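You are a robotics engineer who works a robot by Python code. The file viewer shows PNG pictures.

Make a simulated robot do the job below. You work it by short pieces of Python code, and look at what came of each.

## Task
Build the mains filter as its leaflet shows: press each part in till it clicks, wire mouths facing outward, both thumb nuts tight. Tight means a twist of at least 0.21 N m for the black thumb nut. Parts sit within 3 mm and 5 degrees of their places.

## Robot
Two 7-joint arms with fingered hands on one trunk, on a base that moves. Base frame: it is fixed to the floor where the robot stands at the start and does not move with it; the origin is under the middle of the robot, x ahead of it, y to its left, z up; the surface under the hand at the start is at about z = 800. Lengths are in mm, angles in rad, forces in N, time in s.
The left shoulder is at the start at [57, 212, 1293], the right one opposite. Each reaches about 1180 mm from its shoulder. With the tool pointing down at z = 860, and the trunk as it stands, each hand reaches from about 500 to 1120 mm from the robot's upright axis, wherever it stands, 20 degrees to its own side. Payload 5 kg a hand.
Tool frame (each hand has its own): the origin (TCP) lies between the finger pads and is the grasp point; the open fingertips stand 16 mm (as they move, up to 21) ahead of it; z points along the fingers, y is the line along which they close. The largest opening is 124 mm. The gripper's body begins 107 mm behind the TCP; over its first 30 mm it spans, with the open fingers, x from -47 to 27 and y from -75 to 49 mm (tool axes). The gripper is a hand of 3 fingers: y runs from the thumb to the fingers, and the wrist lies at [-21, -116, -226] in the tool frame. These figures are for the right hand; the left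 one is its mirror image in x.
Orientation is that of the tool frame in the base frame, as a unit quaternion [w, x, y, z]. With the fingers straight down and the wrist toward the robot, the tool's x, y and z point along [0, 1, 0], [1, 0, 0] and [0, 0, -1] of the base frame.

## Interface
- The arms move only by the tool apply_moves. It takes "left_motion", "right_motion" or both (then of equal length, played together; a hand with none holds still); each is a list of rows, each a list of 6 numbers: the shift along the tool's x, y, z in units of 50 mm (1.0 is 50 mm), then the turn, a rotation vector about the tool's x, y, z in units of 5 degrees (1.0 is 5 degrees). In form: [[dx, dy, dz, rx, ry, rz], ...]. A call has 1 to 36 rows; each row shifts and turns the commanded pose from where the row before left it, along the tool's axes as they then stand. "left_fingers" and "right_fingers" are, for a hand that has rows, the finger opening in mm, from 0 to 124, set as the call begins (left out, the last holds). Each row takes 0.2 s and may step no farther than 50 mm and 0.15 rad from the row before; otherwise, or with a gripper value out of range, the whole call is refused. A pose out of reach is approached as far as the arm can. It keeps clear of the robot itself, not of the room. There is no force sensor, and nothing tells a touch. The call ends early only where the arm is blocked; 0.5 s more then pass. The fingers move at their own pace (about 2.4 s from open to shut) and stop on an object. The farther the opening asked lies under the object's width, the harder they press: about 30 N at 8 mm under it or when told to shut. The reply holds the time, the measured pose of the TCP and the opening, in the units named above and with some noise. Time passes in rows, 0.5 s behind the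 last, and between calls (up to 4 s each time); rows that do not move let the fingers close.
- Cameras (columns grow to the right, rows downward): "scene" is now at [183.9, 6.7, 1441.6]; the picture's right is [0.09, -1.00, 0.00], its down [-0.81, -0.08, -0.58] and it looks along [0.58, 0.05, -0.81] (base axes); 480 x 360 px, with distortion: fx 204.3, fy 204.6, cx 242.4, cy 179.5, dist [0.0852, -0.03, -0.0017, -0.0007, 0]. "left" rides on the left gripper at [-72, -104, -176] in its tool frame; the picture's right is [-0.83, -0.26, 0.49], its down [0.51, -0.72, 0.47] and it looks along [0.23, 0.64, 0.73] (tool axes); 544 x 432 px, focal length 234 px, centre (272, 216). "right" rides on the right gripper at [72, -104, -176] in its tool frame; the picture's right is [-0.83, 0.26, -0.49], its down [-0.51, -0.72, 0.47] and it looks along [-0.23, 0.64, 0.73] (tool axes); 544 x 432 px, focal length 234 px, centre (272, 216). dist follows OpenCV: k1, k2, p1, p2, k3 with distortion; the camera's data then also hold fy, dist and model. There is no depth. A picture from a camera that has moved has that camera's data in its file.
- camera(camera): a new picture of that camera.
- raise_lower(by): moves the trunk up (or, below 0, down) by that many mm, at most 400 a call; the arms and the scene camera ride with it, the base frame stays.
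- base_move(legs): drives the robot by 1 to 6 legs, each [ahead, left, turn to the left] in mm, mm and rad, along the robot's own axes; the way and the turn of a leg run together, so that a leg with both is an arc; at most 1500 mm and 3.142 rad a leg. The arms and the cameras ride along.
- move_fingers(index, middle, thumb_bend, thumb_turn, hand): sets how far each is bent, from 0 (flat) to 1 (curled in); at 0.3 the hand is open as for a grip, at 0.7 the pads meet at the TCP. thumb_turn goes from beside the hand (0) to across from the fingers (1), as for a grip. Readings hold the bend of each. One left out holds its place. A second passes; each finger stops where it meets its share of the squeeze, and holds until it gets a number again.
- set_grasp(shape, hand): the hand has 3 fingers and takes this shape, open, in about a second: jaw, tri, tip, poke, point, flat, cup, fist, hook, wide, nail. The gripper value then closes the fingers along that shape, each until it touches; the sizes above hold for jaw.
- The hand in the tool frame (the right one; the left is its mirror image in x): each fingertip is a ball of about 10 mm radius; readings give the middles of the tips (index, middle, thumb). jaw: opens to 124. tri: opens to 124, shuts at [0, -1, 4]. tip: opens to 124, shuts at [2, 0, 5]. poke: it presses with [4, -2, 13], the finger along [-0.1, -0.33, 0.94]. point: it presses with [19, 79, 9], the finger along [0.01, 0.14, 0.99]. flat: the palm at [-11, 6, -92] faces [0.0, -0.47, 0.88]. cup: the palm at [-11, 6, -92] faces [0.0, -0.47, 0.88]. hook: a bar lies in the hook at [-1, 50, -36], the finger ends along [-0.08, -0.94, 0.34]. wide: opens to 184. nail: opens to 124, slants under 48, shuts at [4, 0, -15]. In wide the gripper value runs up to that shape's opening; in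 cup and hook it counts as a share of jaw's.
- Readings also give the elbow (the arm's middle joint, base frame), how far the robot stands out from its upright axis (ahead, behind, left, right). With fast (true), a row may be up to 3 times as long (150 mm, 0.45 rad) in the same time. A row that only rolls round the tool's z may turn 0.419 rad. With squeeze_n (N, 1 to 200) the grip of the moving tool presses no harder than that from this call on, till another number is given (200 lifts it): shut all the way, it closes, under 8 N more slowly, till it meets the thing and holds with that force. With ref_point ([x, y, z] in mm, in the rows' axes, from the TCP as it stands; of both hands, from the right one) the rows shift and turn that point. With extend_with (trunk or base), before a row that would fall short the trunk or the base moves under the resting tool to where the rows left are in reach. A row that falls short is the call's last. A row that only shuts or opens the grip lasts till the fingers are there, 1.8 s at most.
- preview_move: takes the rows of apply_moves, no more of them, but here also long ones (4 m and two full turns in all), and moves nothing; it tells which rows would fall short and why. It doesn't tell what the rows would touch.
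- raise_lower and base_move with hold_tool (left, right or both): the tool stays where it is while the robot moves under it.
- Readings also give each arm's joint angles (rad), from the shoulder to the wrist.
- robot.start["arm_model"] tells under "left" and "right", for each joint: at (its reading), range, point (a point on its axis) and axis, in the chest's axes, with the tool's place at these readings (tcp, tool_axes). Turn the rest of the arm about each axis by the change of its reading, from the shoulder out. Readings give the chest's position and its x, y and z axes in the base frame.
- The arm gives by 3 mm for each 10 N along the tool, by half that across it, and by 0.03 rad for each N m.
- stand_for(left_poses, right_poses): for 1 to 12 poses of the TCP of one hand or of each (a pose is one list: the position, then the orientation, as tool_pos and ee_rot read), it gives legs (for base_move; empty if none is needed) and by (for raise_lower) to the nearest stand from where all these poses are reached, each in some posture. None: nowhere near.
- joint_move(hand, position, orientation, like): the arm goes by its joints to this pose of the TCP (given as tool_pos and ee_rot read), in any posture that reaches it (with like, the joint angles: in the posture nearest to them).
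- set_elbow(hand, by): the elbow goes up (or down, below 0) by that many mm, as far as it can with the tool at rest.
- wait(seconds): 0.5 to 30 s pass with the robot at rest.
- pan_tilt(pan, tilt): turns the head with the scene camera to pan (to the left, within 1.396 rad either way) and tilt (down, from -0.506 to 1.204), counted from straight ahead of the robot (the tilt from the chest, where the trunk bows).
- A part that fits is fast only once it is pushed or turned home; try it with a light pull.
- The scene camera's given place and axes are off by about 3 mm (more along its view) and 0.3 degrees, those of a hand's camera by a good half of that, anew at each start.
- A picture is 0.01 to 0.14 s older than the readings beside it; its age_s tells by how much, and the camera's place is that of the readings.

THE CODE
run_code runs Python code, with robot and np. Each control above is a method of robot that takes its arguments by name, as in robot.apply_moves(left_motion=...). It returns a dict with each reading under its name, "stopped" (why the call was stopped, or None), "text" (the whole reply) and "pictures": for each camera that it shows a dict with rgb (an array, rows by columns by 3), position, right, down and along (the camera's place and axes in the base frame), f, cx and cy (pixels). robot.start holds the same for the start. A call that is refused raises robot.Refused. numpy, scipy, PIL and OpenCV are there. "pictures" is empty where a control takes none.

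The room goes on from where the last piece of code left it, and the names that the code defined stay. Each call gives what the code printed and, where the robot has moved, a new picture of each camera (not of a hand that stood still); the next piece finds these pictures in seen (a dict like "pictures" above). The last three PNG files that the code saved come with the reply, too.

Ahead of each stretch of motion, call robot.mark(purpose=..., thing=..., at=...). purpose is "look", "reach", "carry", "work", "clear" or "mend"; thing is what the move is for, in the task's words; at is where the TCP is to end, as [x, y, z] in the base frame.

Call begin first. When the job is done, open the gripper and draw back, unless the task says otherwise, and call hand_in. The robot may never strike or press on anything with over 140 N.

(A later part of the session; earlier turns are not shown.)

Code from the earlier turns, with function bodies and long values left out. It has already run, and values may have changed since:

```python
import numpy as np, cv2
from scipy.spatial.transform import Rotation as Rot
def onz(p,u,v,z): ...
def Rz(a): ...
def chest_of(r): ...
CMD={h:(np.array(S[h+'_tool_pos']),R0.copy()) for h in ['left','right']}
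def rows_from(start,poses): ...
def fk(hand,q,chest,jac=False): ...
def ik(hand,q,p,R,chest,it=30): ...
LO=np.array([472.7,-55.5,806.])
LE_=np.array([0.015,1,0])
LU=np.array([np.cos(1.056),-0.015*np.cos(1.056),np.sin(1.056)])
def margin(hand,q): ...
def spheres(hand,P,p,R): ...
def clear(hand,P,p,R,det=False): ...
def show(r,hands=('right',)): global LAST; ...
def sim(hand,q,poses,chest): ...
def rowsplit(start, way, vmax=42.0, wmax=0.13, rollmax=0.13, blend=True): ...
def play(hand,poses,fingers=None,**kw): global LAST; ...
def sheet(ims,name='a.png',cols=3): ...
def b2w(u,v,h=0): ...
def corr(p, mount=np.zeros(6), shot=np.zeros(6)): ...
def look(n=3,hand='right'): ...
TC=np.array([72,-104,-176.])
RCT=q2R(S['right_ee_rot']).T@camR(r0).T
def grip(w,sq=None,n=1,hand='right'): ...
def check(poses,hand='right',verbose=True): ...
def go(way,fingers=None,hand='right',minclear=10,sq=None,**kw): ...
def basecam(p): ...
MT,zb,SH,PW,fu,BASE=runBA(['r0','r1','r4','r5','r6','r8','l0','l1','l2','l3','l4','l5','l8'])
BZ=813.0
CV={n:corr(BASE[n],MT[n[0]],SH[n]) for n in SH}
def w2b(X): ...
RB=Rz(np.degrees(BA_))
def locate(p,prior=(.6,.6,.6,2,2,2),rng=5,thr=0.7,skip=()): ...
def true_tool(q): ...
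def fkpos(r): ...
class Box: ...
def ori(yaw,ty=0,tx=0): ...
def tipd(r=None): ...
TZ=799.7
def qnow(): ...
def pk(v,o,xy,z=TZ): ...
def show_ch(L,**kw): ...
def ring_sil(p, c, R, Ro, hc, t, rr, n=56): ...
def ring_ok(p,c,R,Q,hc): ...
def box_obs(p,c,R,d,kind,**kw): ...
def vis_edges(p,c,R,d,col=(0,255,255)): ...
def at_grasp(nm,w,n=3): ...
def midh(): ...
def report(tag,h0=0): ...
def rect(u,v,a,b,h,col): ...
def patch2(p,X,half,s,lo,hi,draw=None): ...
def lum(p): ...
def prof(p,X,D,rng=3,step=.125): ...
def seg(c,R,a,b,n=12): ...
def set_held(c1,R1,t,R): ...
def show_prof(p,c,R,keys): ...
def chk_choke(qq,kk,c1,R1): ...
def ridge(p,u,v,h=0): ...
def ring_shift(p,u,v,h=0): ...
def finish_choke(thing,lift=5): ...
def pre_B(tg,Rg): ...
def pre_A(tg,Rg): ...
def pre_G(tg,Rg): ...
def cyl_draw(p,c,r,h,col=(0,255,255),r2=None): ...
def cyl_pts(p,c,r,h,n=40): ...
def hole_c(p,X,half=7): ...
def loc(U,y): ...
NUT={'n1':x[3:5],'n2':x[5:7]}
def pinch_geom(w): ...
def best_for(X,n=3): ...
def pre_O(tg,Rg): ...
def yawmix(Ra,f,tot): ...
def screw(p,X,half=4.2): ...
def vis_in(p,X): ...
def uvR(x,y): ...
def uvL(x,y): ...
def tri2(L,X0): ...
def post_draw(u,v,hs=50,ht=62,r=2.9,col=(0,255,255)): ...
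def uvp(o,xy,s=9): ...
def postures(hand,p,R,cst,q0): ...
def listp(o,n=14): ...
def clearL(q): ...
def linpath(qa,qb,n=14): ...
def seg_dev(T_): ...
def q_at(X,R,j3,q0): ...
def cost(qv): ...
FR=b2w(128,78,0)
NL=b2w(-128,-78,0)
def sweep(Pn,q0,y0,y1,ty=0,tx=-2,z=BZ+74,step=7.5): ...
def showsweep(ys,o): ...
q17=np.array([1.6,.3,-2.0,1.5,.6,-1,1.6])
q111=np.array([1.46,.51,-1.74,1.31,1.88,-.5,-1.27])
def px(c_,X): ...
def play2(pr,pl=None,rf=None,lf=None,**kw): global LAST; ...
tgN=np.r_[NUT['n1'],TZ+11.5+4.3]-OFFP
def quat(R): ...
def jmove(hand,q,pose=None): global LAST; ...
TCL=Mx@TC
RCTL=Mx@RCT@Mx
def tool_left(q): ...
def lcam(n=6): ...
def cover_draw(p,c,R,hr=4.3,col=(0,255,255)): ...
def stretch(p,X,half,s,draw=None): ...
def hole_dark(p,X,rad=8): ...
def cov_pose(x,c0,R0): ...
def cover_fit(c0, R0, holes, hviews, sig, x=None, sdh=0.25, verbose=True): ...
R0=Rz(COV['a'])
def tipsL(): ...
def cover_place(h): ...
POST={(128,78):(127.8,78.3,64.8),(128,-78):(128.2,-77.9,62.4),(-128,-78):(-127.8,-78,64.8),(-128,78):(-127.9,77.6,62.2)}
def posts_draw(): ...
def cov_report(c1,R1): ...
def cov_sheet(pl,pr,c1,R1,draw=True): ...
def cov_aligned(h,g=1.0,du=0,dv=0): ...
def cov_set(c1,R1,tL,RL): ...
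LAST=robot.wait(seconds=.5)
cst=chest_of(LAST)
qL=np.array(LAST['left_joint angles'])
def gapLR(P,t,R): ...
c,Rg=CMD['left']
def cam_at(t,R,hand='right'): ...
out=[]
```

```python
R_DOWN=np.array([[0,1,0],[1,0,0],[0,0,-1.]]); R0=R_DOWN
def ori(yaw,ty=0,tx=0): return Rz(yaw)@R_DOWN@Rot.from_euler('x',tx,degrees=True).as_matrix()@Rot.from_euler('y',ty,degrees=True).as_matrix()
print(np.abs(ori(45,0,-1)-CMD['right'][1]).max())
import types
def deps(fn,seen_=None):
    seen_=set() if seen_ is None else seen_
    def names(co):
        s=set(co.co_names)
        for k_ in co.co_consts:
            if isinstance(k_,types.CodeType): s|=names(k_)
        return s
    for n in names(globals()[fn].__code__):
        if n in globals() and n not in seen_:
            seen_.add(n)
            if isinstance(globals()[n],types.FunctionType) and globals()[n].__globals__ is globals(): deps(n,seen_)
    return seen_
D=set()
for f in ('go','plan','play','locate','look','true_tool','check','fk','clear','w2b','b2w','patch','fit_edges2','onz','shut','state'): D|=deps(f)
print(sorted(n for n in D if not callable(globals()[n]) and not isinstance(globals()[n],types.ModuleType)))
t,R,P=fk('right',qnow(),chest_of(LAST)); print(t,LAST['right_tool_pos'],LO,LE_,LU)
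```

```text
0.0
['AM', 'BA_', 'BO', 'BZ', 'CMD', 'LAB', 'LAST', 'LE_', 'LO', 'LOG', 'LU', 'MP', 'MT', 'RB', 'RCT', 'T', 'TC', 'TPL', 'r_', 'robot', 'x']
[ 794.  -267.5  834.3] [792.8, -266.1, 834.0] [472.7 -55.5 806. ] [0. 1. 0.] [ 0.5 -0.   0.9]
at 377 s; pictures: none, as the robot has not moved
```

```python
cst=chest_of(LAST); qL=np.array(LAST['left_joint angles'])
RS=[]
for X,yaws,q in ((FR,(45,15,-20,-60),q17),(NL,(100,135,170,210),q111)):
    q=np.array(q,float)
    for y in yaws:
        p=X+[0,0,80]; R=ori(y); q,ok=ik('right',q,p,R,cst); t,Rt,P=fk('right',q,cst); C,r=spheres('right',P,p,R)
        RS.append((np.vstack([C,p]),np.r_[r,45])); print(y,ok,q.round(2).tolist(),round(clear('right',P,p,R)),margin('right',q).round(2),P[3].round())
CR=np.vstack([a for a,b in RS]); rR=np.concatenate([b for a,b in RS])
res=[]
p0,R0_=CMD['left']
for x in (760,800,840,880,920):
  for y in (230,270,310,350):
    for z in (960,1000,1050,1100):
      for yaw in (-60,-40,-20,0,20):
        for ty in (-20,0,20):
            t=np.array([x,y,z],float); R=ori(yaw,ty)
            c=cam_at(t,R,'left'); a=px(c,NL+[0,0,65]); b=px(c,FR+[0,0,65])
            q,ok=ik('left',qL,t,R,cst,it=15)
            if not ok: continue
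            tt,RR,P=fk('left',q,cst); cl=clear('left',P,t,R); g=gapLR(P,t,R); m=margin('left',q)
            if cl>25 and g>40 and m>.12: res.append((x,y,z,yaw,ty,round(cl),round(g),round(m,2),a,b,q.round(2).tolist()))
print(len(res))
def okpx(a): return 250<a[0]<530 and 10<a[1]<420
good=[r for r in res if okpx(r[8]) and okpx(r[9])]
print(len(good))
for r in sorted(good,key=lambda r:r[8][2]+r[9][2])[:20]: print(r)
```

```text
45 True [1.86, 0.41, -2.26, 1.4, 1.25, -0.37, 0.77] 24 0.3 [ 696. -464. 1372.]
15 True [1.77, 0.41, -2.1, 1.46, 0.87, -0.81, 1.46] 19 0.46 [ 696. -462. 1340.]
-20 True [1.72, 0.3, -2.02, 1.38, 0.92, -1.24, 1.92] 20 0.55 [ 698. -411. 1316.]
-60 True [1.64, 0.15, -1.91, 1.1, 1.11, -1.61, 2.31] 36 0.4 [ 690. -336. 1282.]
100 True [1.68, 0.26, -1.96, 1.51, 1.78, -0.54, -0.44] 24 0.61 [ 696. -389. 1299.]
135 True [1.55, 0.18, -1.75, 1.26, 2.06, -1.02, -1.29] 80 0.58 [ 684. -349. 1245.]
170 True [1.54, 0.0, -1.74, 1.0, 2.1, -1.45, -1.85] 71 0.41 [ 667. -269. 1240.]
210 True [1.56, -0.17, -1.83, 0.83, 1.98, -1.76, -2.45] 71 0.23 [ 639. -190. 1251.]
2
0
at 377 s; pictures: none, as the robot has not moved
```

```python
print(res)
res=[]
for x in (720,760,800,840,880,920):
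  for y in (230,270,310,350):
    for z in (960,1000,1050,1100,1150):
      for yaw in (-80,-60,-40,-20,0,20):
        for ty in (-20,0,20):
            t=np.array([x,y,z],float); R=ori(yaw,ty)
            c=cam_at(t,R,'left'); a=px(c,NL+[0,0,65]); b=px(c,FR+[0,0,65])
            q,ok=ik('left',qL,t,R,cst,it=15)
            if not ok: continue
            tt,RR,P=fk('left',q,cst); cl=clear('left',P,t,R,True); g=gapLR(P,t,R); m=margin('left',q)
            res.append((x,y,z,yaw,ty,round(cl[0]),cl[1],round(g),round(m,2),a,b,q.round(2).tolist()))
print(len(res))
A=np.array([[r[5],r[7],r[8]] for r in res]); print(np.percentile(A,[0,25,50,75,100],axis=0))
for r in sorted(res,key=lambda r:-min(r[5]/25,r[7]/40,r[8]/.12))[:25]: print(r)
for (C,r),n in zip(RS,'FR45 FR15 FR-20 FR-60 NL100 NL135 NL170 NL210'.split()): print(n,C[[3,8,9,13,17]].round().tolist())
```

```text
[(920, 310, 1100, 20, 20, 38, 41, np.float64(0.3), [792, 594, 393], [1075, 96, 431], [2.15, 0.66, -2.27, 1.48, 1.13, -1.03, 1.05]), (920, 350, 1100, 20, 20, 28, 57, np.float64(0.28), [977, 656, 398], [1369, 27, 453], [2.15, 0.69, -2.28, 1.44, 1.15, -0.99, 0.99])]
2113
[[-95.  -86.   -0.9]
 [-46.  -19.   -0.7]
 [-14.   14.   -0.1]
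 [ 22.   47.    0.2]
 [134.  122.    0.6]]
(920, 310, 1150, 20, 20, 37, 3, 58, np.float64(0.32), [749, 543, 439], [970, 141, 474], [2.21, 0.67, -2.25, 1.49, 1.19, -1.07, 0.99])
(920, 350, 1100, 20, 20, 28, 3, 57, np.float64(0.28), [977, 656, 398], [1369, 27, 453], [2.15, 0.69, -2.28, 1.44, 1.15, -0.99, 0.99])
(920, 350, 1150, 20, 20, 26, 3, 88, np.float64(0.3), [885, 582, 444], [1170, 99, 494], [2.21, 0.7, -2.26, 1.44, 1.2, -1.03, 0.92])
(920, 310, 1100, 20, 20, 38, 3, 41, np.float64(0.3), [792, 594, 393], [1075, 96, 431], [2.15, 0.66, -2.27, 1.48, 1.13, -1.03, 1.05])
(920, 270, 1150, -20, 20, 26, 3, 33, np.float64(0.13), [719, 318, 422], [515, 89, 513], [2.34, 0.71, -2.44, 1.57, 1.45, -0.54, 0.31])
(920, 270, 1150, 0, 20, 28, 3, 33, np.float64(0.28), [724, 433, 424], [646, 101, 481], [2.26, 0.7, -2.29, 1.58, 1.21, -0.85, 0.76])
(920, 270, 1150, 20, 20, 50, 3, 33, np.float64(0.34), [651, 515, 438], [830, 171, 457], [2.21, 0.63, -2.23, 1.52, 1.18, -1.11, 1.05])
(920, 230, 1050, -60, -20, 32, 8, 32, np.float64(0.4), [440, 271, 435], [302, 180, 531], [1.72, 0.51, -1.77, 0.63, 2.46, -1.43, -1.14])
(920, 230, 1050, -40, -20, 22, 6, 32, np.float64(0.46), [472, 329, 416], [350, 183, 519], [1.75, 0.68, -1.79, 0.96, 2.4, -1.09, -0.78])
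(920, 310, 1100, 0, 20, 19, 3, 43, np.float64(0.23), [871, 446, 380], [724, 26, 459], [2.21, 0.72, -2.34, 1.53, 1.16, -0.76, 0.76])
(920, 310, 1150, -20, 20, 18, 3, 58, np.float64(0.09), [766, 279, 430], [535, 61, 533], [2.35, 0.73, -2.48, 1.52, 1.56, -0.5, 0.18])
(920, 310, 1150, 0, 20, 17, 3, 58, np.float64(0.25), [812, 422, 428], [702, 65, 499], [2.26, 0.73, -2.31, 1.54, 1.24, -0.81, 0.68])
(880, 310, 1150, 20, 20, 16, 3, 34, np.float64(0.3), [701, 465, 428], [895, 99, 484], [2.25, 0.74, -2.26, 1.62, 1.14, -1.1, 1.04])
(920, 270, 1150, -60, 0, 15, 6, 33, np.float64(0.48), [481, 232, 499], [339, 169, 610], [1.97, 0.73, -1.92, 1.05, 2.39, -1.12, -1.14])
(920, 270, 1100, -20, 20, 32, 3, 23, np.float64(0.08), [750, 317, 373], [510, 66, 473], [2.3, 0.68, -2.49, 1.57, 1.35, -0.47, 0.42])
(920, 270, 1050, 0, 0, 16, 3, 22, np.float64(0.17), [621, 475, 369], [558, 158, 456], [2.16, 0.72, -2.4, 1.47, 1.54, -0.48, 0.63])
(920, 270, 1100, 20, 20, 51, 12, 21, np.float64(0.32), [668, 552, 391], [887, 141, 413], [2.15, 0.62, -2.25, 1.52, 1.12, -1.08, 1.11])
(880, 310, 1100, 20, 20, 17, 3, 19, np.float64(0.28), [730, 495, 380], [969, 50, 442], [2.19, 0.73, -2.28, 1.61, 1.08, -1.07, 1.1])
(920, 270, 1100, 0, 20, 29, 3, 18, np.float64(0.25), [758, 457, 376], [659, 70, 439], [2.2, 0.69, -2.31, 1.57, 1.13, -0.81, 0.83])
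(920, 350, 1000, 0, 0, 11, 3, 21, np.float64(0.08), [863, 470, 350], [669, 79, 473], [2.1, 0.73, -2.48, 1.32, 1.83, -0.36, 0.3])
(920, 350, 1100, 0, 20, 11, 3, 47, np.float64(0.2), [1024, 431, 389], [804, -27, 481], [2.21, 0.74, -2.37, 1.48, 1.21, -0.71, 0.67])
(920, 230, 1150, -60, -20, 32, 8, 17, np.float64(0.4), [419, 295, 521], [305, 208, 604], [1.84, 0.53, -1.78, 0.69, 2.46, -1.5, -1.05])
(920, 230, 1150, -60, 0, 20, 3, 17, np.float64(0.5), [487, 256, 484], [338, 182, 585], [1.98, 0.72, -1.92, 1.13, 2.36, -1.07, -1.06])
(920, 230, 1150, -40, -20, 20, 6, 17, np.float64(0.44), [442, 344, 506], [347, 213, 593], [1.89, 0.7, -1.82, 0.99, 2.42, -1.16, -0.7])
(920, 230, 1150, -40, 20, 29, 3, 17, np.float64(0.11), [642, 260, 422], [420, 124, 527], [2.35, 0.7, -2.46, 1.56, 1.93, -0.41, -0.37])
FR45 [[696.0, -464.0, 1372.0], [891.0, -157.0, 1118.0], [916.0, -132.0, 1071.0], [833.0, -83.0, 1069.0], [958.0, -60.0, 893.0]]
FR15 [[696.0, -462.0, 1340.0], [851.0, -111.0, 1118.0], [886.0, -101.0, 1071.0], [839.0, -18.0, 1069.0], [958.0, -60.0, 893.0]]
FR-20 [[698.0, -411.0, 1316.0], [842.0, -41.0, 1119.0], [875.0, -53.0, 1071.0], [885.0, 43.0, 1069.0], [958.0, -60.0, 893.0]]
FR-60 [[690.0, -336.0, 1282.0], [881.0, 29.0, 1118.0], [900.0, -2.0, 1071.0], [968.0, 66.0, 1069.0], [958.0, -60.0, 893.0]]
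NL100 [[696.0, -389.0, 1299.0], [760.0, 11.0, 1118.0], [754.0, 46.0, 1071.0], [666.0, 6.0, 1069.0], [719.0, 121.0, 893.0]]
NL135 [[684.0, -349.0, 1245.0], [816.0, 54.0, 1118.0], [791.0, 80.0, 1071.0], [742.0, -3.0, 1069.0], [719.0, 121.0, 893.0]]
NL170 [[667.0, -269.0, 1240.0], [837.0, 122.0, 1119.0], [802.0, 128.0, 1071.0], [809.0, 32.0, 1069.0], [719.0, 121.0, 893.0]]
NL210 [[639.0, -190.0, 1251.0], [809.0, 198.0, 1119.0], [778.0, 179.0, 1071.0], [845.0, 111.0, 1069.0], [719.0, 121.0, 893.0]]
at 377 s; pictures: none, as the robot has not moved
```

```python
p0,RL0=CMD['left']
out=[]
for x in (880,910,940):
  for y in (280,310,340):
    for z in (1060,1100,1140):
      for yaw,ty,tx in ((21,9,0),(21,20,0),(35,20,0),(35,9,0),(21,20,12),(21,9,12),(35,20,12),(21,20,-12),(50,20,0)):
        t=np.array([x,y,z],float); R=ori(yaw,ty,tx)
        way=[(p0+[0,0,45],RL0),(t,R)]
        ps=rowsplit(CMD['left'],way); o=sim('left',qL,ps,cst)
        if not all(a[4] for a in o): continue
        q=o[-1][2]; tt,RR,P=fk('left',q,cst)
        out.append((round(min(min(a[0][0] for a in o[2:])/25,gapLR(P,t,R)/45,min(a[1] for a in o)/.15),2),x,y,z,yaw,ty,tx,round(min(a[0][0] for a in o[2:])),round(o[-1][0][0]),round(gapLR(P,t,R)),round(min(a[1] for a in o),2),len(ps),q.round(2).tolist()))
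for r in sorted(out,key=lambda r:-r[0])[:15]: print(r)
print(sim('left',qL,[CMD['left']],cst)[0][:2])
```

```text
(np.float64(1.62), 910, 340, 1140, 35, 20, 12, 43, 43, 73, np.float64(0.39), 12, [2.11, 0.61, -2.15, 1.24, 1.41, -1.3, 0.89])
(np.float64(1.62), 910, 340, 1140, 50, 20, 0, 56, 57, 73, np.float64(0.39), 12, [2.11, 0.59, -2.17, 1.31, 1.23, -1.41, 1.3])
(np.float64(1.61), 910, 340, 1100, 35, 20, 12, 43, 43, 73, np.float64(0.39), 11, [2.07, 0.61, -2.16, 1.24, 1.39, -1.26, 0.93])
(np.float64(1.56), 910, 340, 1100, 21, 20, 12, 39, 41, 70, np.float64(0.37), 11, [2.1, 0.65, -2.19, 1.3, 1.38, -1.12, 0.74])
(np.float64(1.55), 910, 340, 1140, 35, 20, 0, 39, 39, 73, np.float64(0.37), 12, [2.15, 0.66, -2.2, 1.42, 1.18, -1.24, 1.14])
(np.float64(1.52), 910, 340, 1140, 21, 20, 12, 38, 40, 73, np.float64(0.38), 12, [2.14, 0.66, -2.17, 1.31, 1.41, -1.17, 0.7])
(np.float64(1.42), 910, 340, 1060, 35, 20, 12, 43, 43, 64, np.float64(0.38), 11, [2.02, 0.6, -2.18, 1.23, 1.36, -1.21, 0.95])
(np.float64(1.39), 910, 340, 1100, 50, 20, 0, 57, 57, 63, np.float64(0.38), 11, [2.07, 0.59, -2.18, 1.31, 1.2, -1.37, 1.34])
(np.float64(1.36), 940, 310, 1100, 35, 9, 0, 35, 35, 61, np.float64(0.39), 11, [2.07, 0.67, -2.14, 1.39, 1.18, -1.1, 1.24])
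(np.float64(1.36), 940, 310, 1140, 35, 9, 0, 34, 34, 71, np.float64(0.39), 11, [2.12, 0.67, -2.13, 1.39, 1.22, -1.13, 1.2])
(np.float64(1.28), 880, 340, 1140, 35, 20, 12, 34, 35, 58, np.float64(0.39), 12, [2.15, 0.67, -2.17, 1.35, 1.39, -1.31, 0.94])
(np.float64(1.28), 880, 340, 1140, 50, 20, 0, 42, 42, 58, np.float64(0.38), 12, [2.15, 0.65, -2.18, 1.43, 1.21, -1.43, 1.34])
(np.float64(1.28), 910, 340, 1100, 35, 20, 0, 40, 40, 58, np.float64(0.35), 11, [2.11, 0.65, -2.21, 1.41, 1.14, -1.21, 1.18])
(np.float64(1.26), 880, 340, 1100, 35, 20, 12, 35, 35, 57, np.float64(0.38), 11, [2.1, 0.67, -2.18, 1.35, 1.36, -1.27, 0.98])
(np.float64(1.21), 940, 310, 1100, 21, 20, 0, 30, 30, 56, np.float64(0.35), 11, [2.11, 0.63, -2.22, 1.41, 1.14, -1.05, 1.02])
((np.float64(54.280312872049464), 8), np.float64(0.38347246523231737))
at 377 s; pictures: none, as the robot has not moved
```

```python
tP=np.array([910,340,1060.]); RP=ori(35,20,12)
robot.mark(purpose='clear',thing='clear cover',at=tP.tolist())
r=grip(34,hand='left'); print(r['left_finger_gap'],r['left_fingertips'],r['left_tool_pos'])
if r['left_finger_gap']<28:
    r=grip(None,hand='left'); print(r['left_finger_gap'])
p0,RL0=CMD['left']
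r=go([(p0+[0,0,45],RL0),(tP,RP)],hand='left',minclear=20)
```

```text
39.5 [[-9.0, 27.6, 4.8], [16.4, 27.1, 3.8], [0.1, -32.2, 3.0]] [838.6, 31.6, 887.3]
clear min 43 at row 10/11 sphere 12; joint margin 0.38; end q [2.02, 0.6, -2.18, 1.23, 1.36, -1.21, 0.96] elbow [ 476.  342. 1439.]
t=381.4 stopped=None
 left pos [910.1, 338.2, 1059.7] gap 32.3 shape jaw tips [[-9.0, 27.6, 4.8], [16.1, 25.8, 5.4], [0.6, -27.4, 3.9]]
   q [2.012, 0.606, -2.164, 1.232, 1.353, -1.222, 0.958] elbow [475.8, 344.7, 1437.2]
   err ([0.1, -1.8, -0.3], [0.03, -0.12, 0.06]) clear 45 chest [157.3, -193.2, 1364.3]
at 381 s; pictures: scene, left
```

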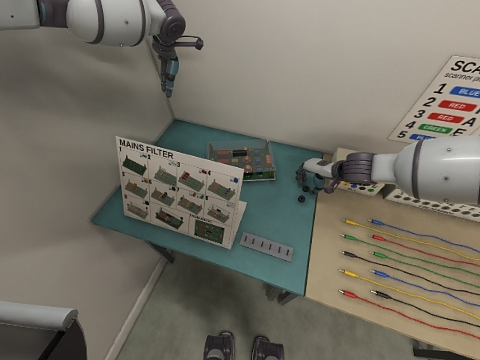

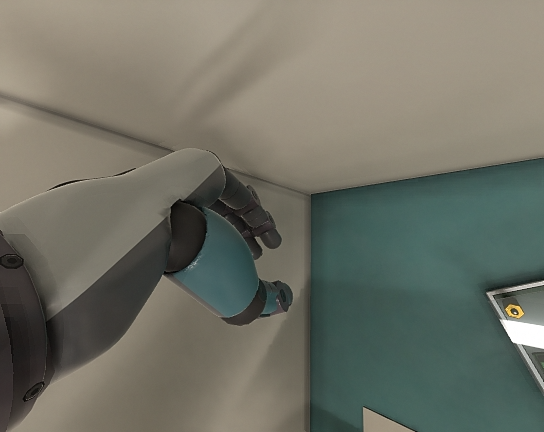

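```python
p=look(6); print(p.keys()); print(LAST['right_tool_pos'],CMD['right'][0],fkpos(LAST))
from PIL import Image
Image.fromarray(np.asarray(p['rgb']).astype('uint8')).resize((1088,864),Image.BICUBIC).save('/tmp/a.png')
```

```text
dict_keys(['position', 'right', 'down', 'along', 'f', 'cx', 'cy', 'age_s', 'rgb', 'cam', 'cmd'])
[793.1, -266.0, 834.2] [ 793.5 -267.4  832.9] [ 793.7 -265.5  834.2]
at 381 s; pictures: a.png
```

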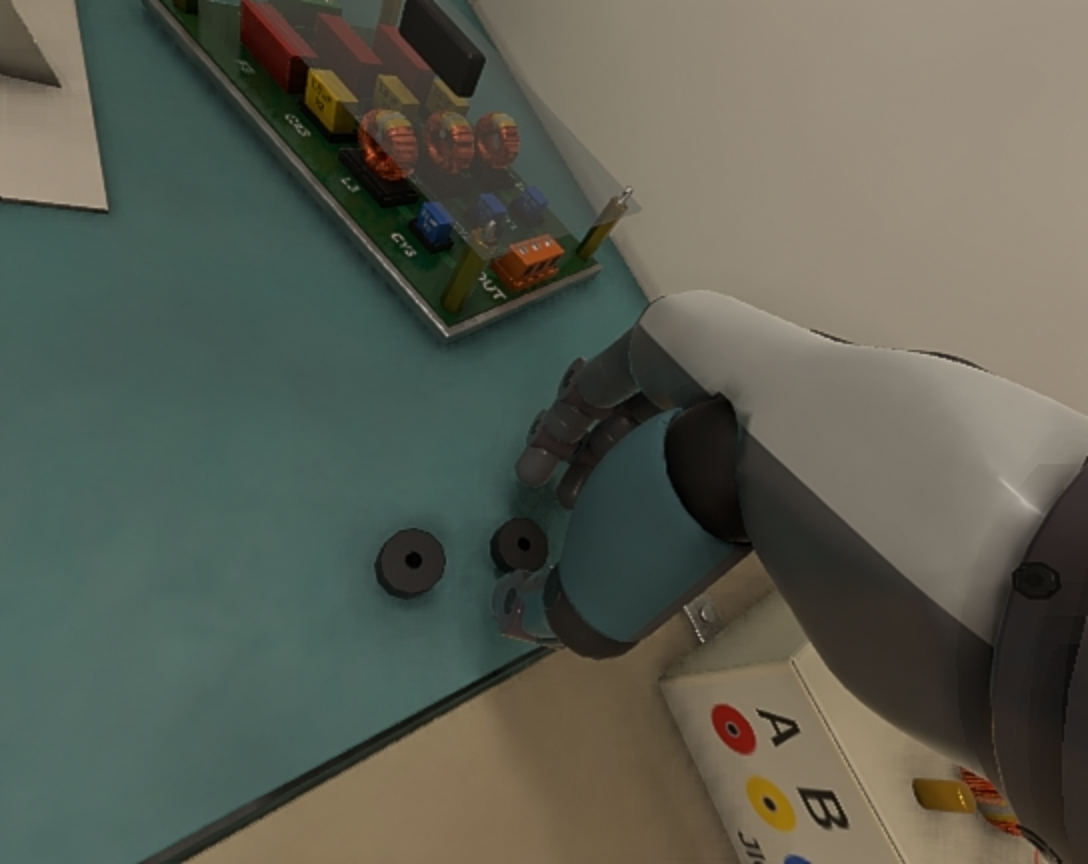

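```python
qv=corr(basecam(p),MT['r']); t,R=true_tool(qv); print('tool',t,CMD['right'][0])
try:
    ql=locate(p); tl,Rl=true_tool(ql); print('loc tool',tl)
except Exception as e: print(e); ql=qv
ims=[]
for q_ in (qv,ql):
  for k in ('n1','n2'):
    X=np.r_[NUT[k][:2],TZ+15]; uv=hole_c(q_,X); Y=onz(q_,*uv,TZ+15); tt,RR=true_tool(q_); print(k,uv,Y,'in tool',RR.T@(Y-tt))
    ims.append(stretch(q_,Y-[0,0,5],26,9,cyl_draw(q_,Y-[0,0,10],13.5,10,r2=3.15)))
sheet(ims,'a.png',2)
f=np.array(LAST['right_fingertips']); print(f)
def ccentre(f):
    a,b,c=f[:,:2]; A=2*np.array([b-a,c-a]); B=np.array([b@b-a@a,c@c-a@a]); o=np.linalg.solve(A,B); return o,np.linalg.norm(a-o)
print(ccentre(f))
```

```text
tool [ 792.7 -266.1  833.4] [ 793.5 -267.4  832.9]
locate right 5 labels, shot [ 0.3  0.5  0.4  2.4  0.2 -2.8] rms px 0.08
loc tool [ 793.  -265.6  833.7]
n1 [261.6 271.6] [ 792.5 -266.8  814.7] in tool [-0.5 -1.  18.6]
n2 [206.4 279.6] [ 739.6 -257.2  814.7] in tool [ 43.7 -31.6  18.2]
n1 [261.6 271.6] [ 793.1 -266.3  814.7] in tool [-0.6 -0.8 19. ]
n2 [206.4 279.6] [ 740.1 -256.4  814.7] in tool [ 43.7 -31.4  18.6]
[[ 12.5  30.8   5.8]
 [-11.8  30.7   5.1]
 [ -0.7 -31.6   4.4]]
(array([0.5, 0.7]), np.float64(32.36919832943269))
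at 381 s; pictures: a.png
```

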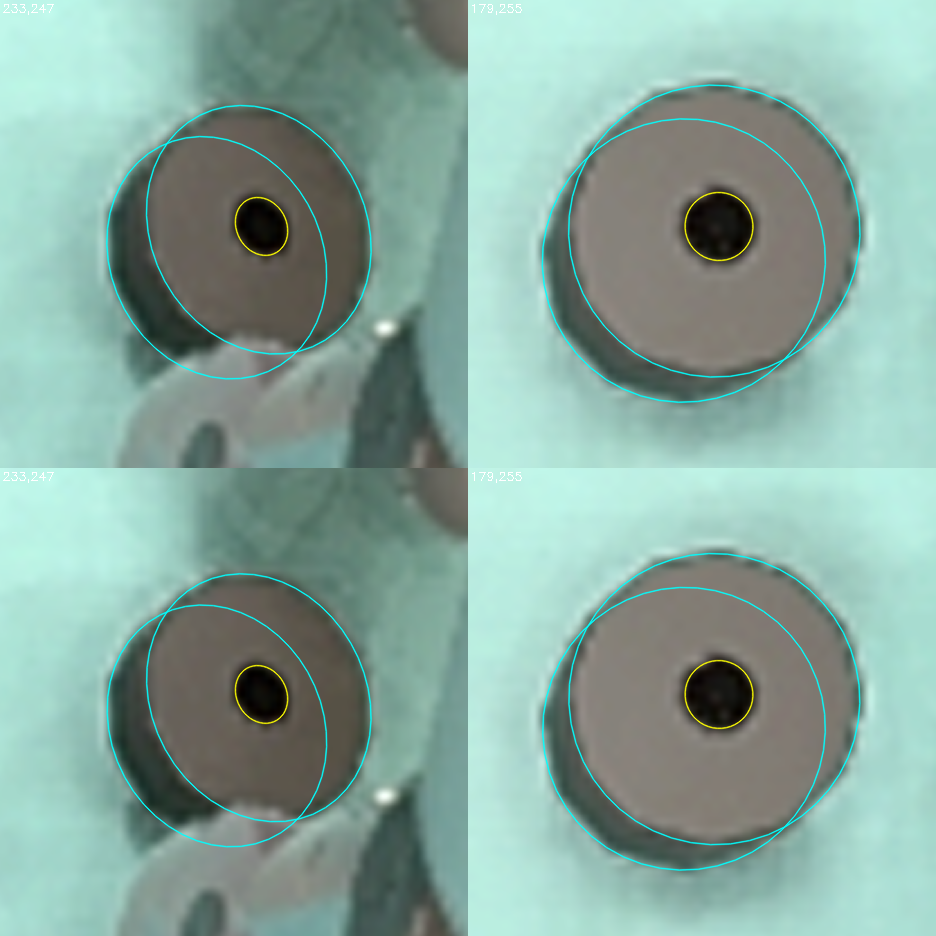

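```python
tt,RR=true_tool(ql); Y=onz(ql,*hole_c(ql,np.r_[NUT['n1'][:2],TZ+15]),TZ+15)
off=tt-CMD['right'][0]; print('off',off)
want=np.r_[Y[:2],TZ+11.6]-RR@np.array([0.35,0.5,5.1]); tg=want-off; tg[2]=815.8; print(tg,tgN)
robot.mark(purpose='reach',thing='black thumb nut (first)',at=tg.tolist())
Rn=CMD['right'][1]
r=play('right',[(tg+[0,0,9],Rn),(tg+[0,0,3],Rn),(tg,Rn)]); show(r,('right',))
p=look(4); qv=corr(basecam(p),MT['r']); t,R=true_tool(qv); print('tool',t,fkpos(LAST))
X=np.r_[Y[:2],TZ+15]; uv=hole_c(qv,X); print(uv)
if uv is not None:
    Y2=onz(qv,*uv,TZ+15); print(Y2,R.T@(Y2-t))
sheet([stretch(qv,X-[0,0,5],45,9,cyl_draw(qv,X-[0,0,10],13.5,10,r2=3.15))],'a.png',1)
```

```text
off [-0.5  1.8  0.8]
[ 793.4 -268.7  815.8] [ 793.5 -267.4  815.9]
t=382.5 stopped=None
 right pos [793.7, -266.6, 816.9] gap 41.6 shape tri tips [[12.5, 30.8, 5.8], [-11.8, 30.7, 5.1], [-0.7, -31.6, 4.4]]
   q [1.642, 0.951, -2.138, 1.892, 0.534, -0.463, 1.052] elbow [587.8, -695.4, 1300.0]
tool [ 793.2 -267.8  816.6] [ 793.5 -265.9  817.9]
[269.8 265. ]
[ 793.  -267.7  814.7] [ 0.2 -0.   1.9]
at 383 s; pictures: scene, right, a.png
```

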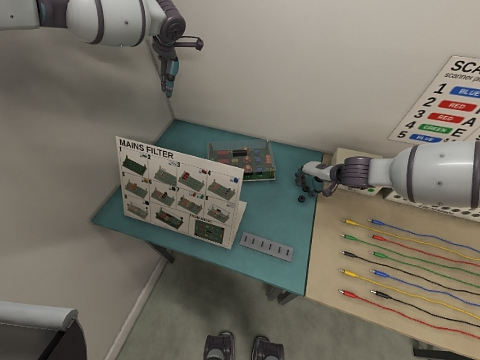

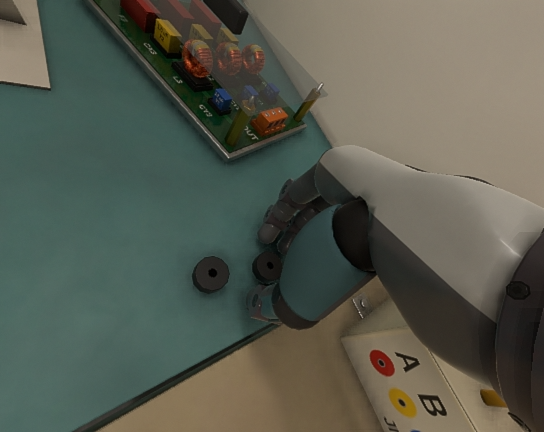

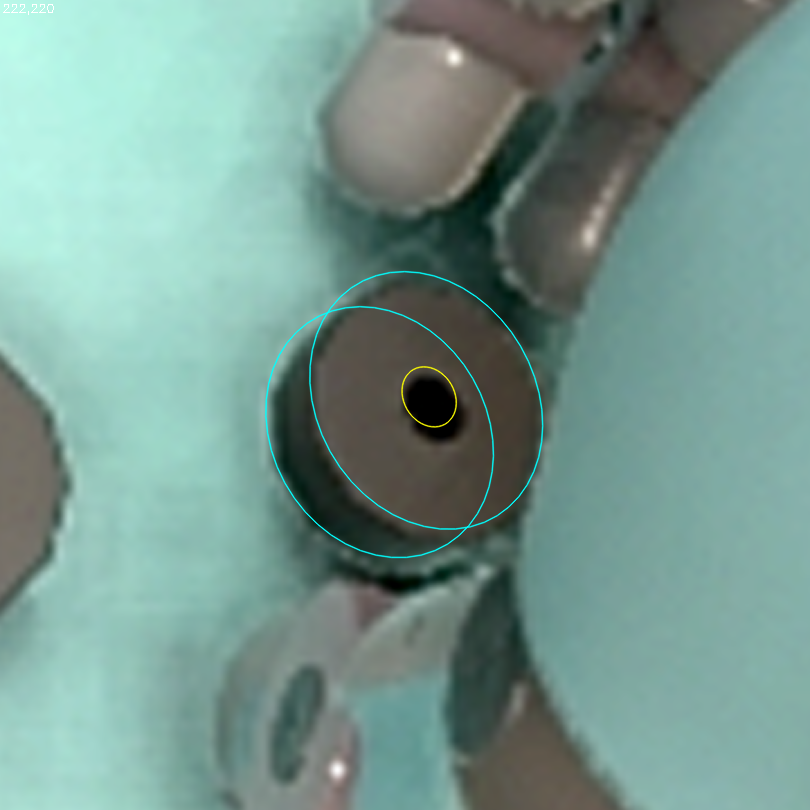

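```python
ql=locate(p); tl,Rl=true_tool(ql); print(tl,'tips above table',(tl+(Rl@np.array(LAST['right_fingertips']).T).T)[:,2]-TZ)
Y2=onz(ql,*hole_c(ql,X),TZ+15); print(Y2,Rl.T@(Y2-tl)); print('tilt of vertical in tool',Rl.T@[0,0,-1])
dz=float(np.clip((TZ+11.6+5.1)-tl[2],-1,0)); print(dz)
r=play('right',[(CMD['right'][0]+[0,0,dz],Rn)],fingers=0,squeeze_n=12)
d=[tipd()]
for i in range(3):
    r=grip(None); d.append(tipd())
    if abs(d[-1]-d[-2])<0.5: break
print(d); show(r,('right',))
pg=look(6); qg=locate(pg); tl,Rl=true_tool(qg); Y3=onz(qg,*hole_c(qg,X),TZ+15); print(tl,Y3,Rl.T@(Y3-tl),hole_c(qg,X))
sheet([stretch(qg,X-[0,0,5],45,9,cyl_draw(qg,Y3-[0,0,10],13.5,10,r2=3.15))],'a.png',1)
```

```text
locate right 7 labels, shot [ 0.1  1.5  0.2  3.2  0.8 -1.2] rms px 0.11
[ 793.3 -266.3  816.8] tips above table [12.  12.6 12.1]
[ 793.3 -266.2  814.7] [0.1 0.1 2.1]
tilt of vertical in tool [-0. -0.  1.]
-0.3993120136425432
[np.float64(39.87693568969411), np.float64(39.87693568969411)]
t=384.6 stopped=None
 right pos [793.4, -266.7, 816.4] gap 16.9 shape tri tips [[12.0, 15.6, 4.2], [-11.4, 16.8, 4.1], [-0.7, -22.2, 4.4]]
   q [1.642, 0.951, -2.14, 1.89, 0.536, -0.463, 1.051] elbow [587.8, -695.4, 1300.0]
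locate right 6 labels, shot [-0.   1.2  0.3  2.4  1.2 -0.9] rms px 0.08
[ 793.  -266.7  816.5] [ 793.5 -266.9  814.7] [-0.6  0.2  1.8] [270.5 265.2]
at 385 s; pictures: scene, right, a.png
```

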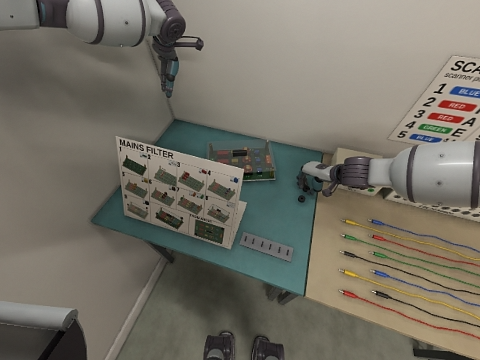

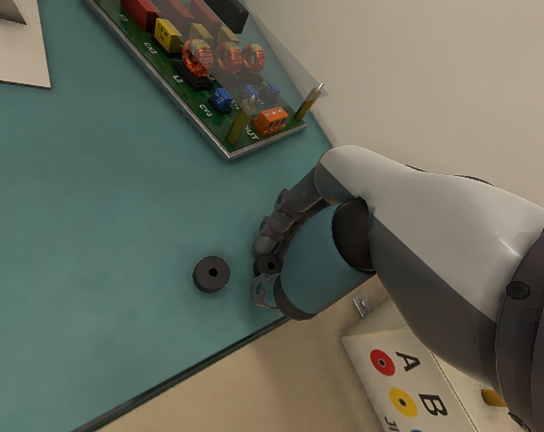

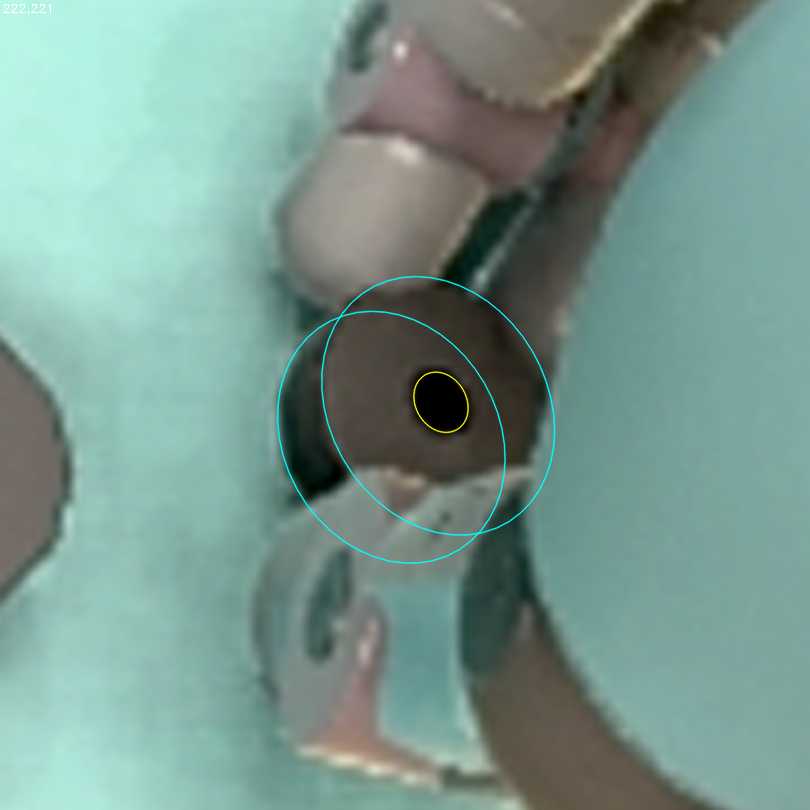

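```python
NT=Rl.T@(Y3-tl); NA=Rl.T@np.array([0,0,-1.]); uvN0=hole_c(qg,X); print(NT,NA.round(4).tolist(),uvN0); CV['n1_grip']=qg
def nut_pose(Xtop,yaw,off=np.zeros(3)):
    # commanded pose that puts the nut's top centre at Xtop, nut axis upright
    R=ori(yaw,0,-1); return (np.array(Xtop,float)-R@NT-off,R)
hov=nut_pose(FR+[0,0,64.8+15+10],45,RB@np.array([-2,0.5,0])); print(hov[0])
p0=CMD['right'][0]
way=[(p0+[0,0,22],Rn),(np.array([812,-243,893.]),Rn),(np.array([870,-170,918.]),Rn),(hov[0]+[-12,-15,10],hov[1]),hov]
ps=rowsplit(CMD['right'],way,vmax=40); print(len(ps)); check(ps)
for a,b in ps: print(a.round())
o=sim('right',qnow(),ps,chest_of(LAST)); print([ (round(a[0][0]),a[0][1]) for a in o])
```

```text
[-0.6  0.2  1.8] [-0.0043, -0.018, 0.9998] [270.5 265.2]
[957.5 -62.1 904.6]
10
clear min 25 at row 9/10 sphere 12; joint margin 0.35; end q [1.84, 0.44, -2.21, 1.42, 1.21, -0.39, 0.77] elbow [ 693. -478. 1369.]
[ 793. -269.  835.]
[ 803. -255.  867.]
[ 815. -239.  894.]
[ 837. -211.  904.]
[ 859. -184.  913.]
[ 881. -157.  918.]
[ 904. -129.  916.]
[ 926. -101.  915.]
[948. -73. 912.]
[957. -62. 905.]
[(101, 8), (132, 8), (160, 8), (146, 12), (124, 12), (102, 12), (79, 12), (57, 12), (34, 12), (25, 12)]
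at 385 s; pictures: none, as the robot has not moved
```

```python
robot.mark(purpose='carry',thing='black thumb nut (first) to the far-right post',at=(hov[0]-[0,0,11]).tolist())
ps=[(p0+[0,0,7],Rn)]+rowsplit((p0+[0,0,7],Rn),way,vmax=40)
pv=robot.preview_move(right_motion=rows_from(CMD['right'],ps))['text']; print(pv[:200])
assert 'every row is in reach' in pv
r=play('right',ps); show(r,('right',))
ph=look(8); qh=locate(ph); t,R=true_tool(qh); print(t,t-CMD['right'][0],fkpos(LAST)-CMD['right'][0])
Xn=t+R@NT; print('hole px',hole_c(qh,Xn),uvN0,'nut top (uvh)',w2b(Xn) if True else 0, 'axis',(R@NA).round(4).tolist())
sheet([stretch(qh,Xn-[0,0,20],55,8,cyl_draw(qh,Xn-[0,0,10],13.5,10,r2=3.15)+cyl_draw(qh,FR+[0,0,55.4],2.75,9.4,(255,0,255))),stretch(qh,Xn-[0,0,20],55,8)],'a.png',2)
```

```text
every row is in reach
right fingertips at the last pose, as now bent (base frame): [[960.0, -40.0, 901.0], [978.0, -57.0, 902.0], [942.0, -76.0, 901.0]]
t=387.1 stopped=None
 right pos [956.9, -59.5, 904.3] gap 16.9 shape tri tips [[12.0, 15.6, 4.2], [-11.4, 16.8, 4.1], [-0.7, -22.2, 4.4]]
   q [1.813, 0.461, -2.143, 1.421, 1.204, -0.442, 0.731] elbow [692.5, -484.6, 1353.7]
locate right 9 labels, shot [-0.2  3.2 -0.2  0.8  1.3 -0.6] rms px 0.09
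[956.8 -56.8 904.4] [-0.6  5.3 -0.2] [-0.2  3.4  0.3]
hole px [270.6 265.2] [270.5 265.2] nut top (uvh) [124.8  78.8  89.5] axis [-0.0019, -0.0015, -1.0]
at 387 s; pictures: scene, right, a.png
```

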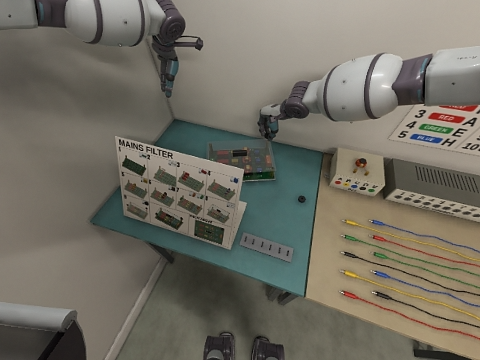

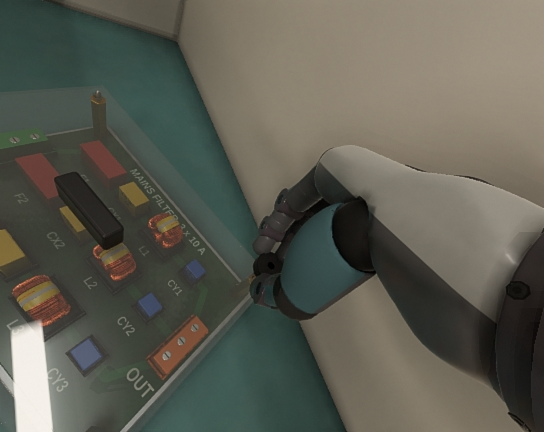

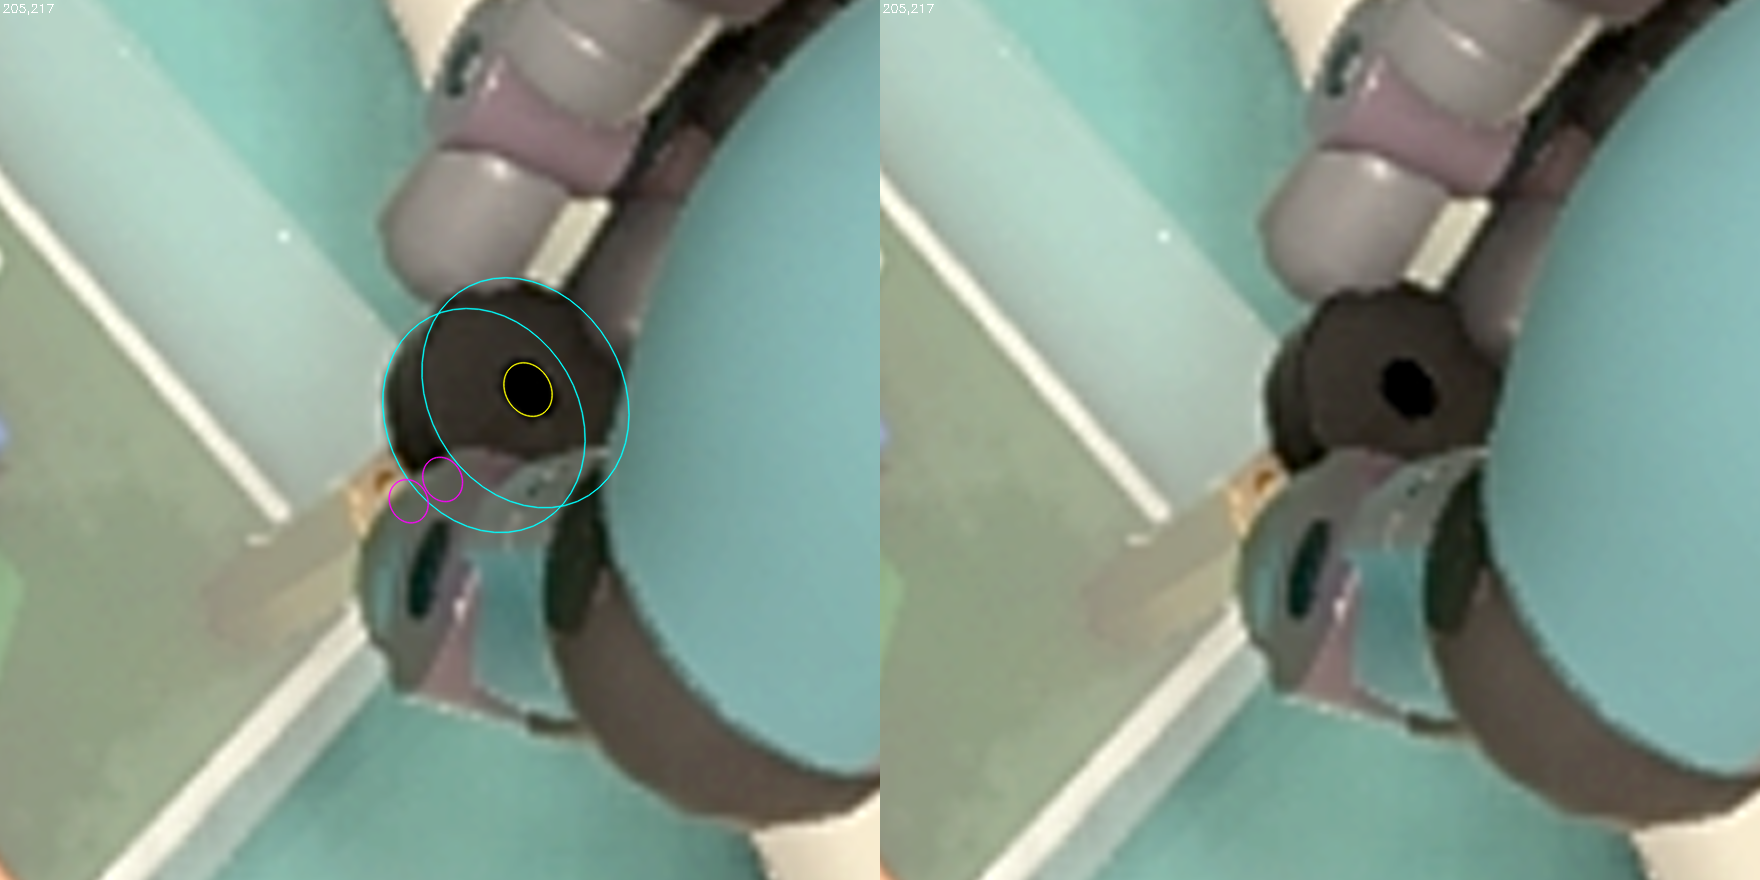

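```python
print(POST); print(w2b(FR),w2b(NL))
ims=[]
for X in (FR+[0,0,30],b2w(-127.8,78.3)+[0,0,45]):
    ims.append(stretch(qh,X,30,14,posts_draw()))
sheet(ims,'a.png',2)
```

```text
{(128, 78): (127.8, 78.3, 64.8), (128, -78): (128.2, -77.9, 62.4), (-128, -78): (-127.8, -78, 64.8), (-128, 78): (-127.9, 77.6, 62.2)}
[128.  78.   0.] [-128.  -78.    0.]
at 387 s; pictures: a.png
```

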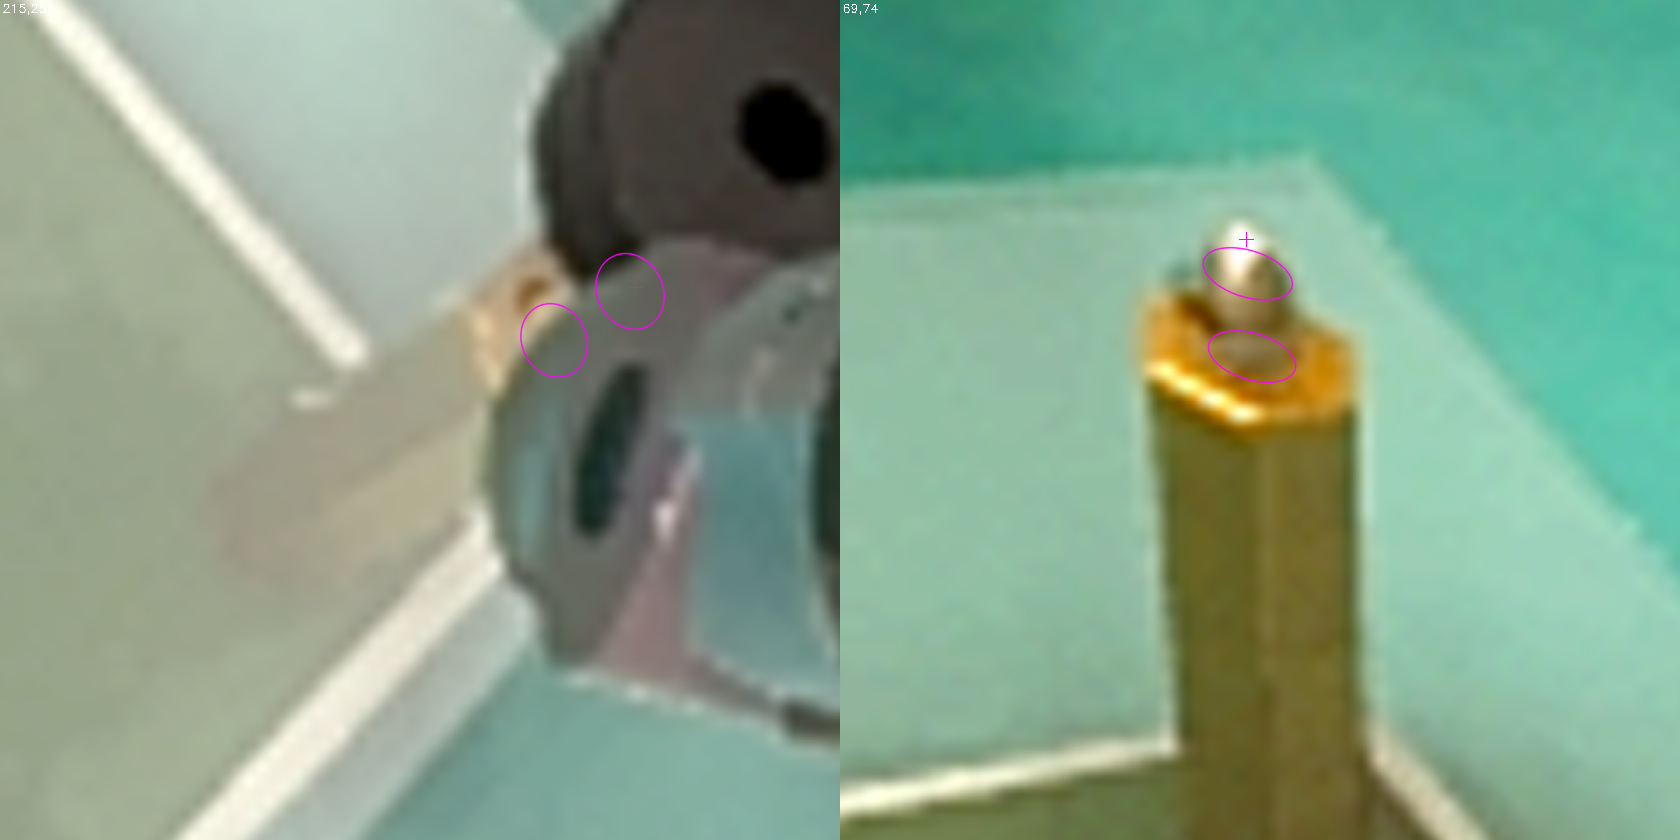

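```python
FRt=b2w(127.9,78.15,0); NLt=b2w(-127.9,-78.0,0)
def nutstate(tag='',n=6,ref=None):
    p=look(n); q=locate(p); t,R=true_tool(q); Xn=t+R@NT; uv=hole_c(q,Xn); Xb=Xn+15*(R@NA)
    print(tag,'cmd h %.1f'%(CMD['right'][0][2]-BZ),'vis-cmd',(RB.T@(t-CMD['right'][0])).round(2).tolist(),'fk-cmd',(RB.T@(fkpos(LAST)-CMD['right'][0])).round(2).tolist(),
      '\n   rigid nut top',(RB.T@(Xn-ref)).round(2).tolist(),'bottom',(RB.T@(Xb-ref)).round(2).tolist(),'hole px',None if uv is None else (uv-uvN0).round(2).tolist(),'tips',LAST['right_fingertips'],'t',LAST['clock'])
    return q,t,R,Xb
Xb=t+R@NT+15*(R@NA); e=FRt-Xb; e[2]=0; print(RB.T@e)
cur=CMD['right'][0]; Rh=CMD['right'][1]
tg=cur+e*0.6+[0,0,-(Xb[2]-(BZ+64.8+3.5))]
r=play('right',[((cur+tg)/2+e*0.2,Rh),(tg,Rh)])
q1,t1,R1,Xb=nutstate('pre',ref=FRt)
```

```text
[ 3.1 -0.7  0. ]
locate right 9 labels, shot [ 0.9  3.   0.7  1.8  0.5 -0.3] rms px 0.08
pre cmd h 85.4 vis-cmd [-4.33, 1.62, 0.44] fk-cmd [-2.19, 1.59, 0.9] 
   rigid nut top [-0.39, 0.58, 83.99] bottom [-0.4, 0.57, 68.99] hole px [0.08, 0.03] tips [[12.0, 15.6, 4.2], [-11.4, 16.8, 4.1], [-0.7, -22.2, 4.4]] t 388.0
at 388 s; pictures: scene, right
```

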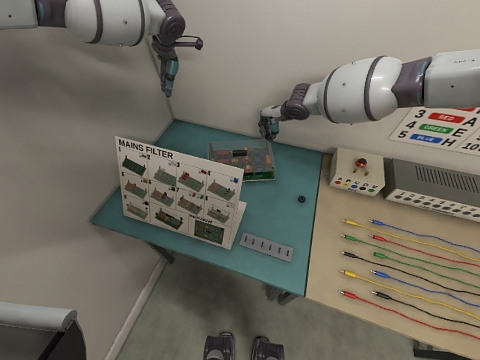

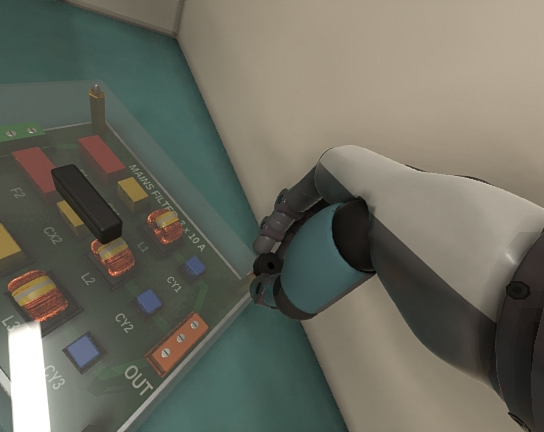

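```python
cur=CMD['right'][0]; c2=RB@np.array([0.2,-0.5,0])
r=play('right',[(cur+c2+[0,0,-2.5],Rh),(cur+c2+[0,0,-4.6],Rh),(cur+c2+[0,0,-6.4],Rh)])
q2,t2,R2,Xb=nutstate('on',ref=FRt)
Xn=t2+R2@NT
sheet([stretch(q2,Xn-[0,0,15],40,10,cyl_draw(q2,Xn-[0,0,10],13.5,10,r2=3.15)+posts_draw()),stretch(q2,Xn-[0,0,15],40,10)],'a.png',2)
```

```text
locate right 8 labels, shot [ 0.5  2.5  0.3  1.7  0.6 -0.5] rms px 0.08
on cmd h 79.0 vis-cmd [-4.21, 1.57, 0.57] fk-cmd [-2.51, 0.83, 0.83] 
   rigid nut top [-0.07, 0.03, 77.72] bottom [-0.08, 0.02, 62.72] hole px [-0.08, 0.03] tips [[12.0, 15.6, 4.2], [-13.6, 17.5, 5.9], [-0.7, -22.2, 4.4]] t 389.0
at 389 s; pictures: scene, right, a.png
```

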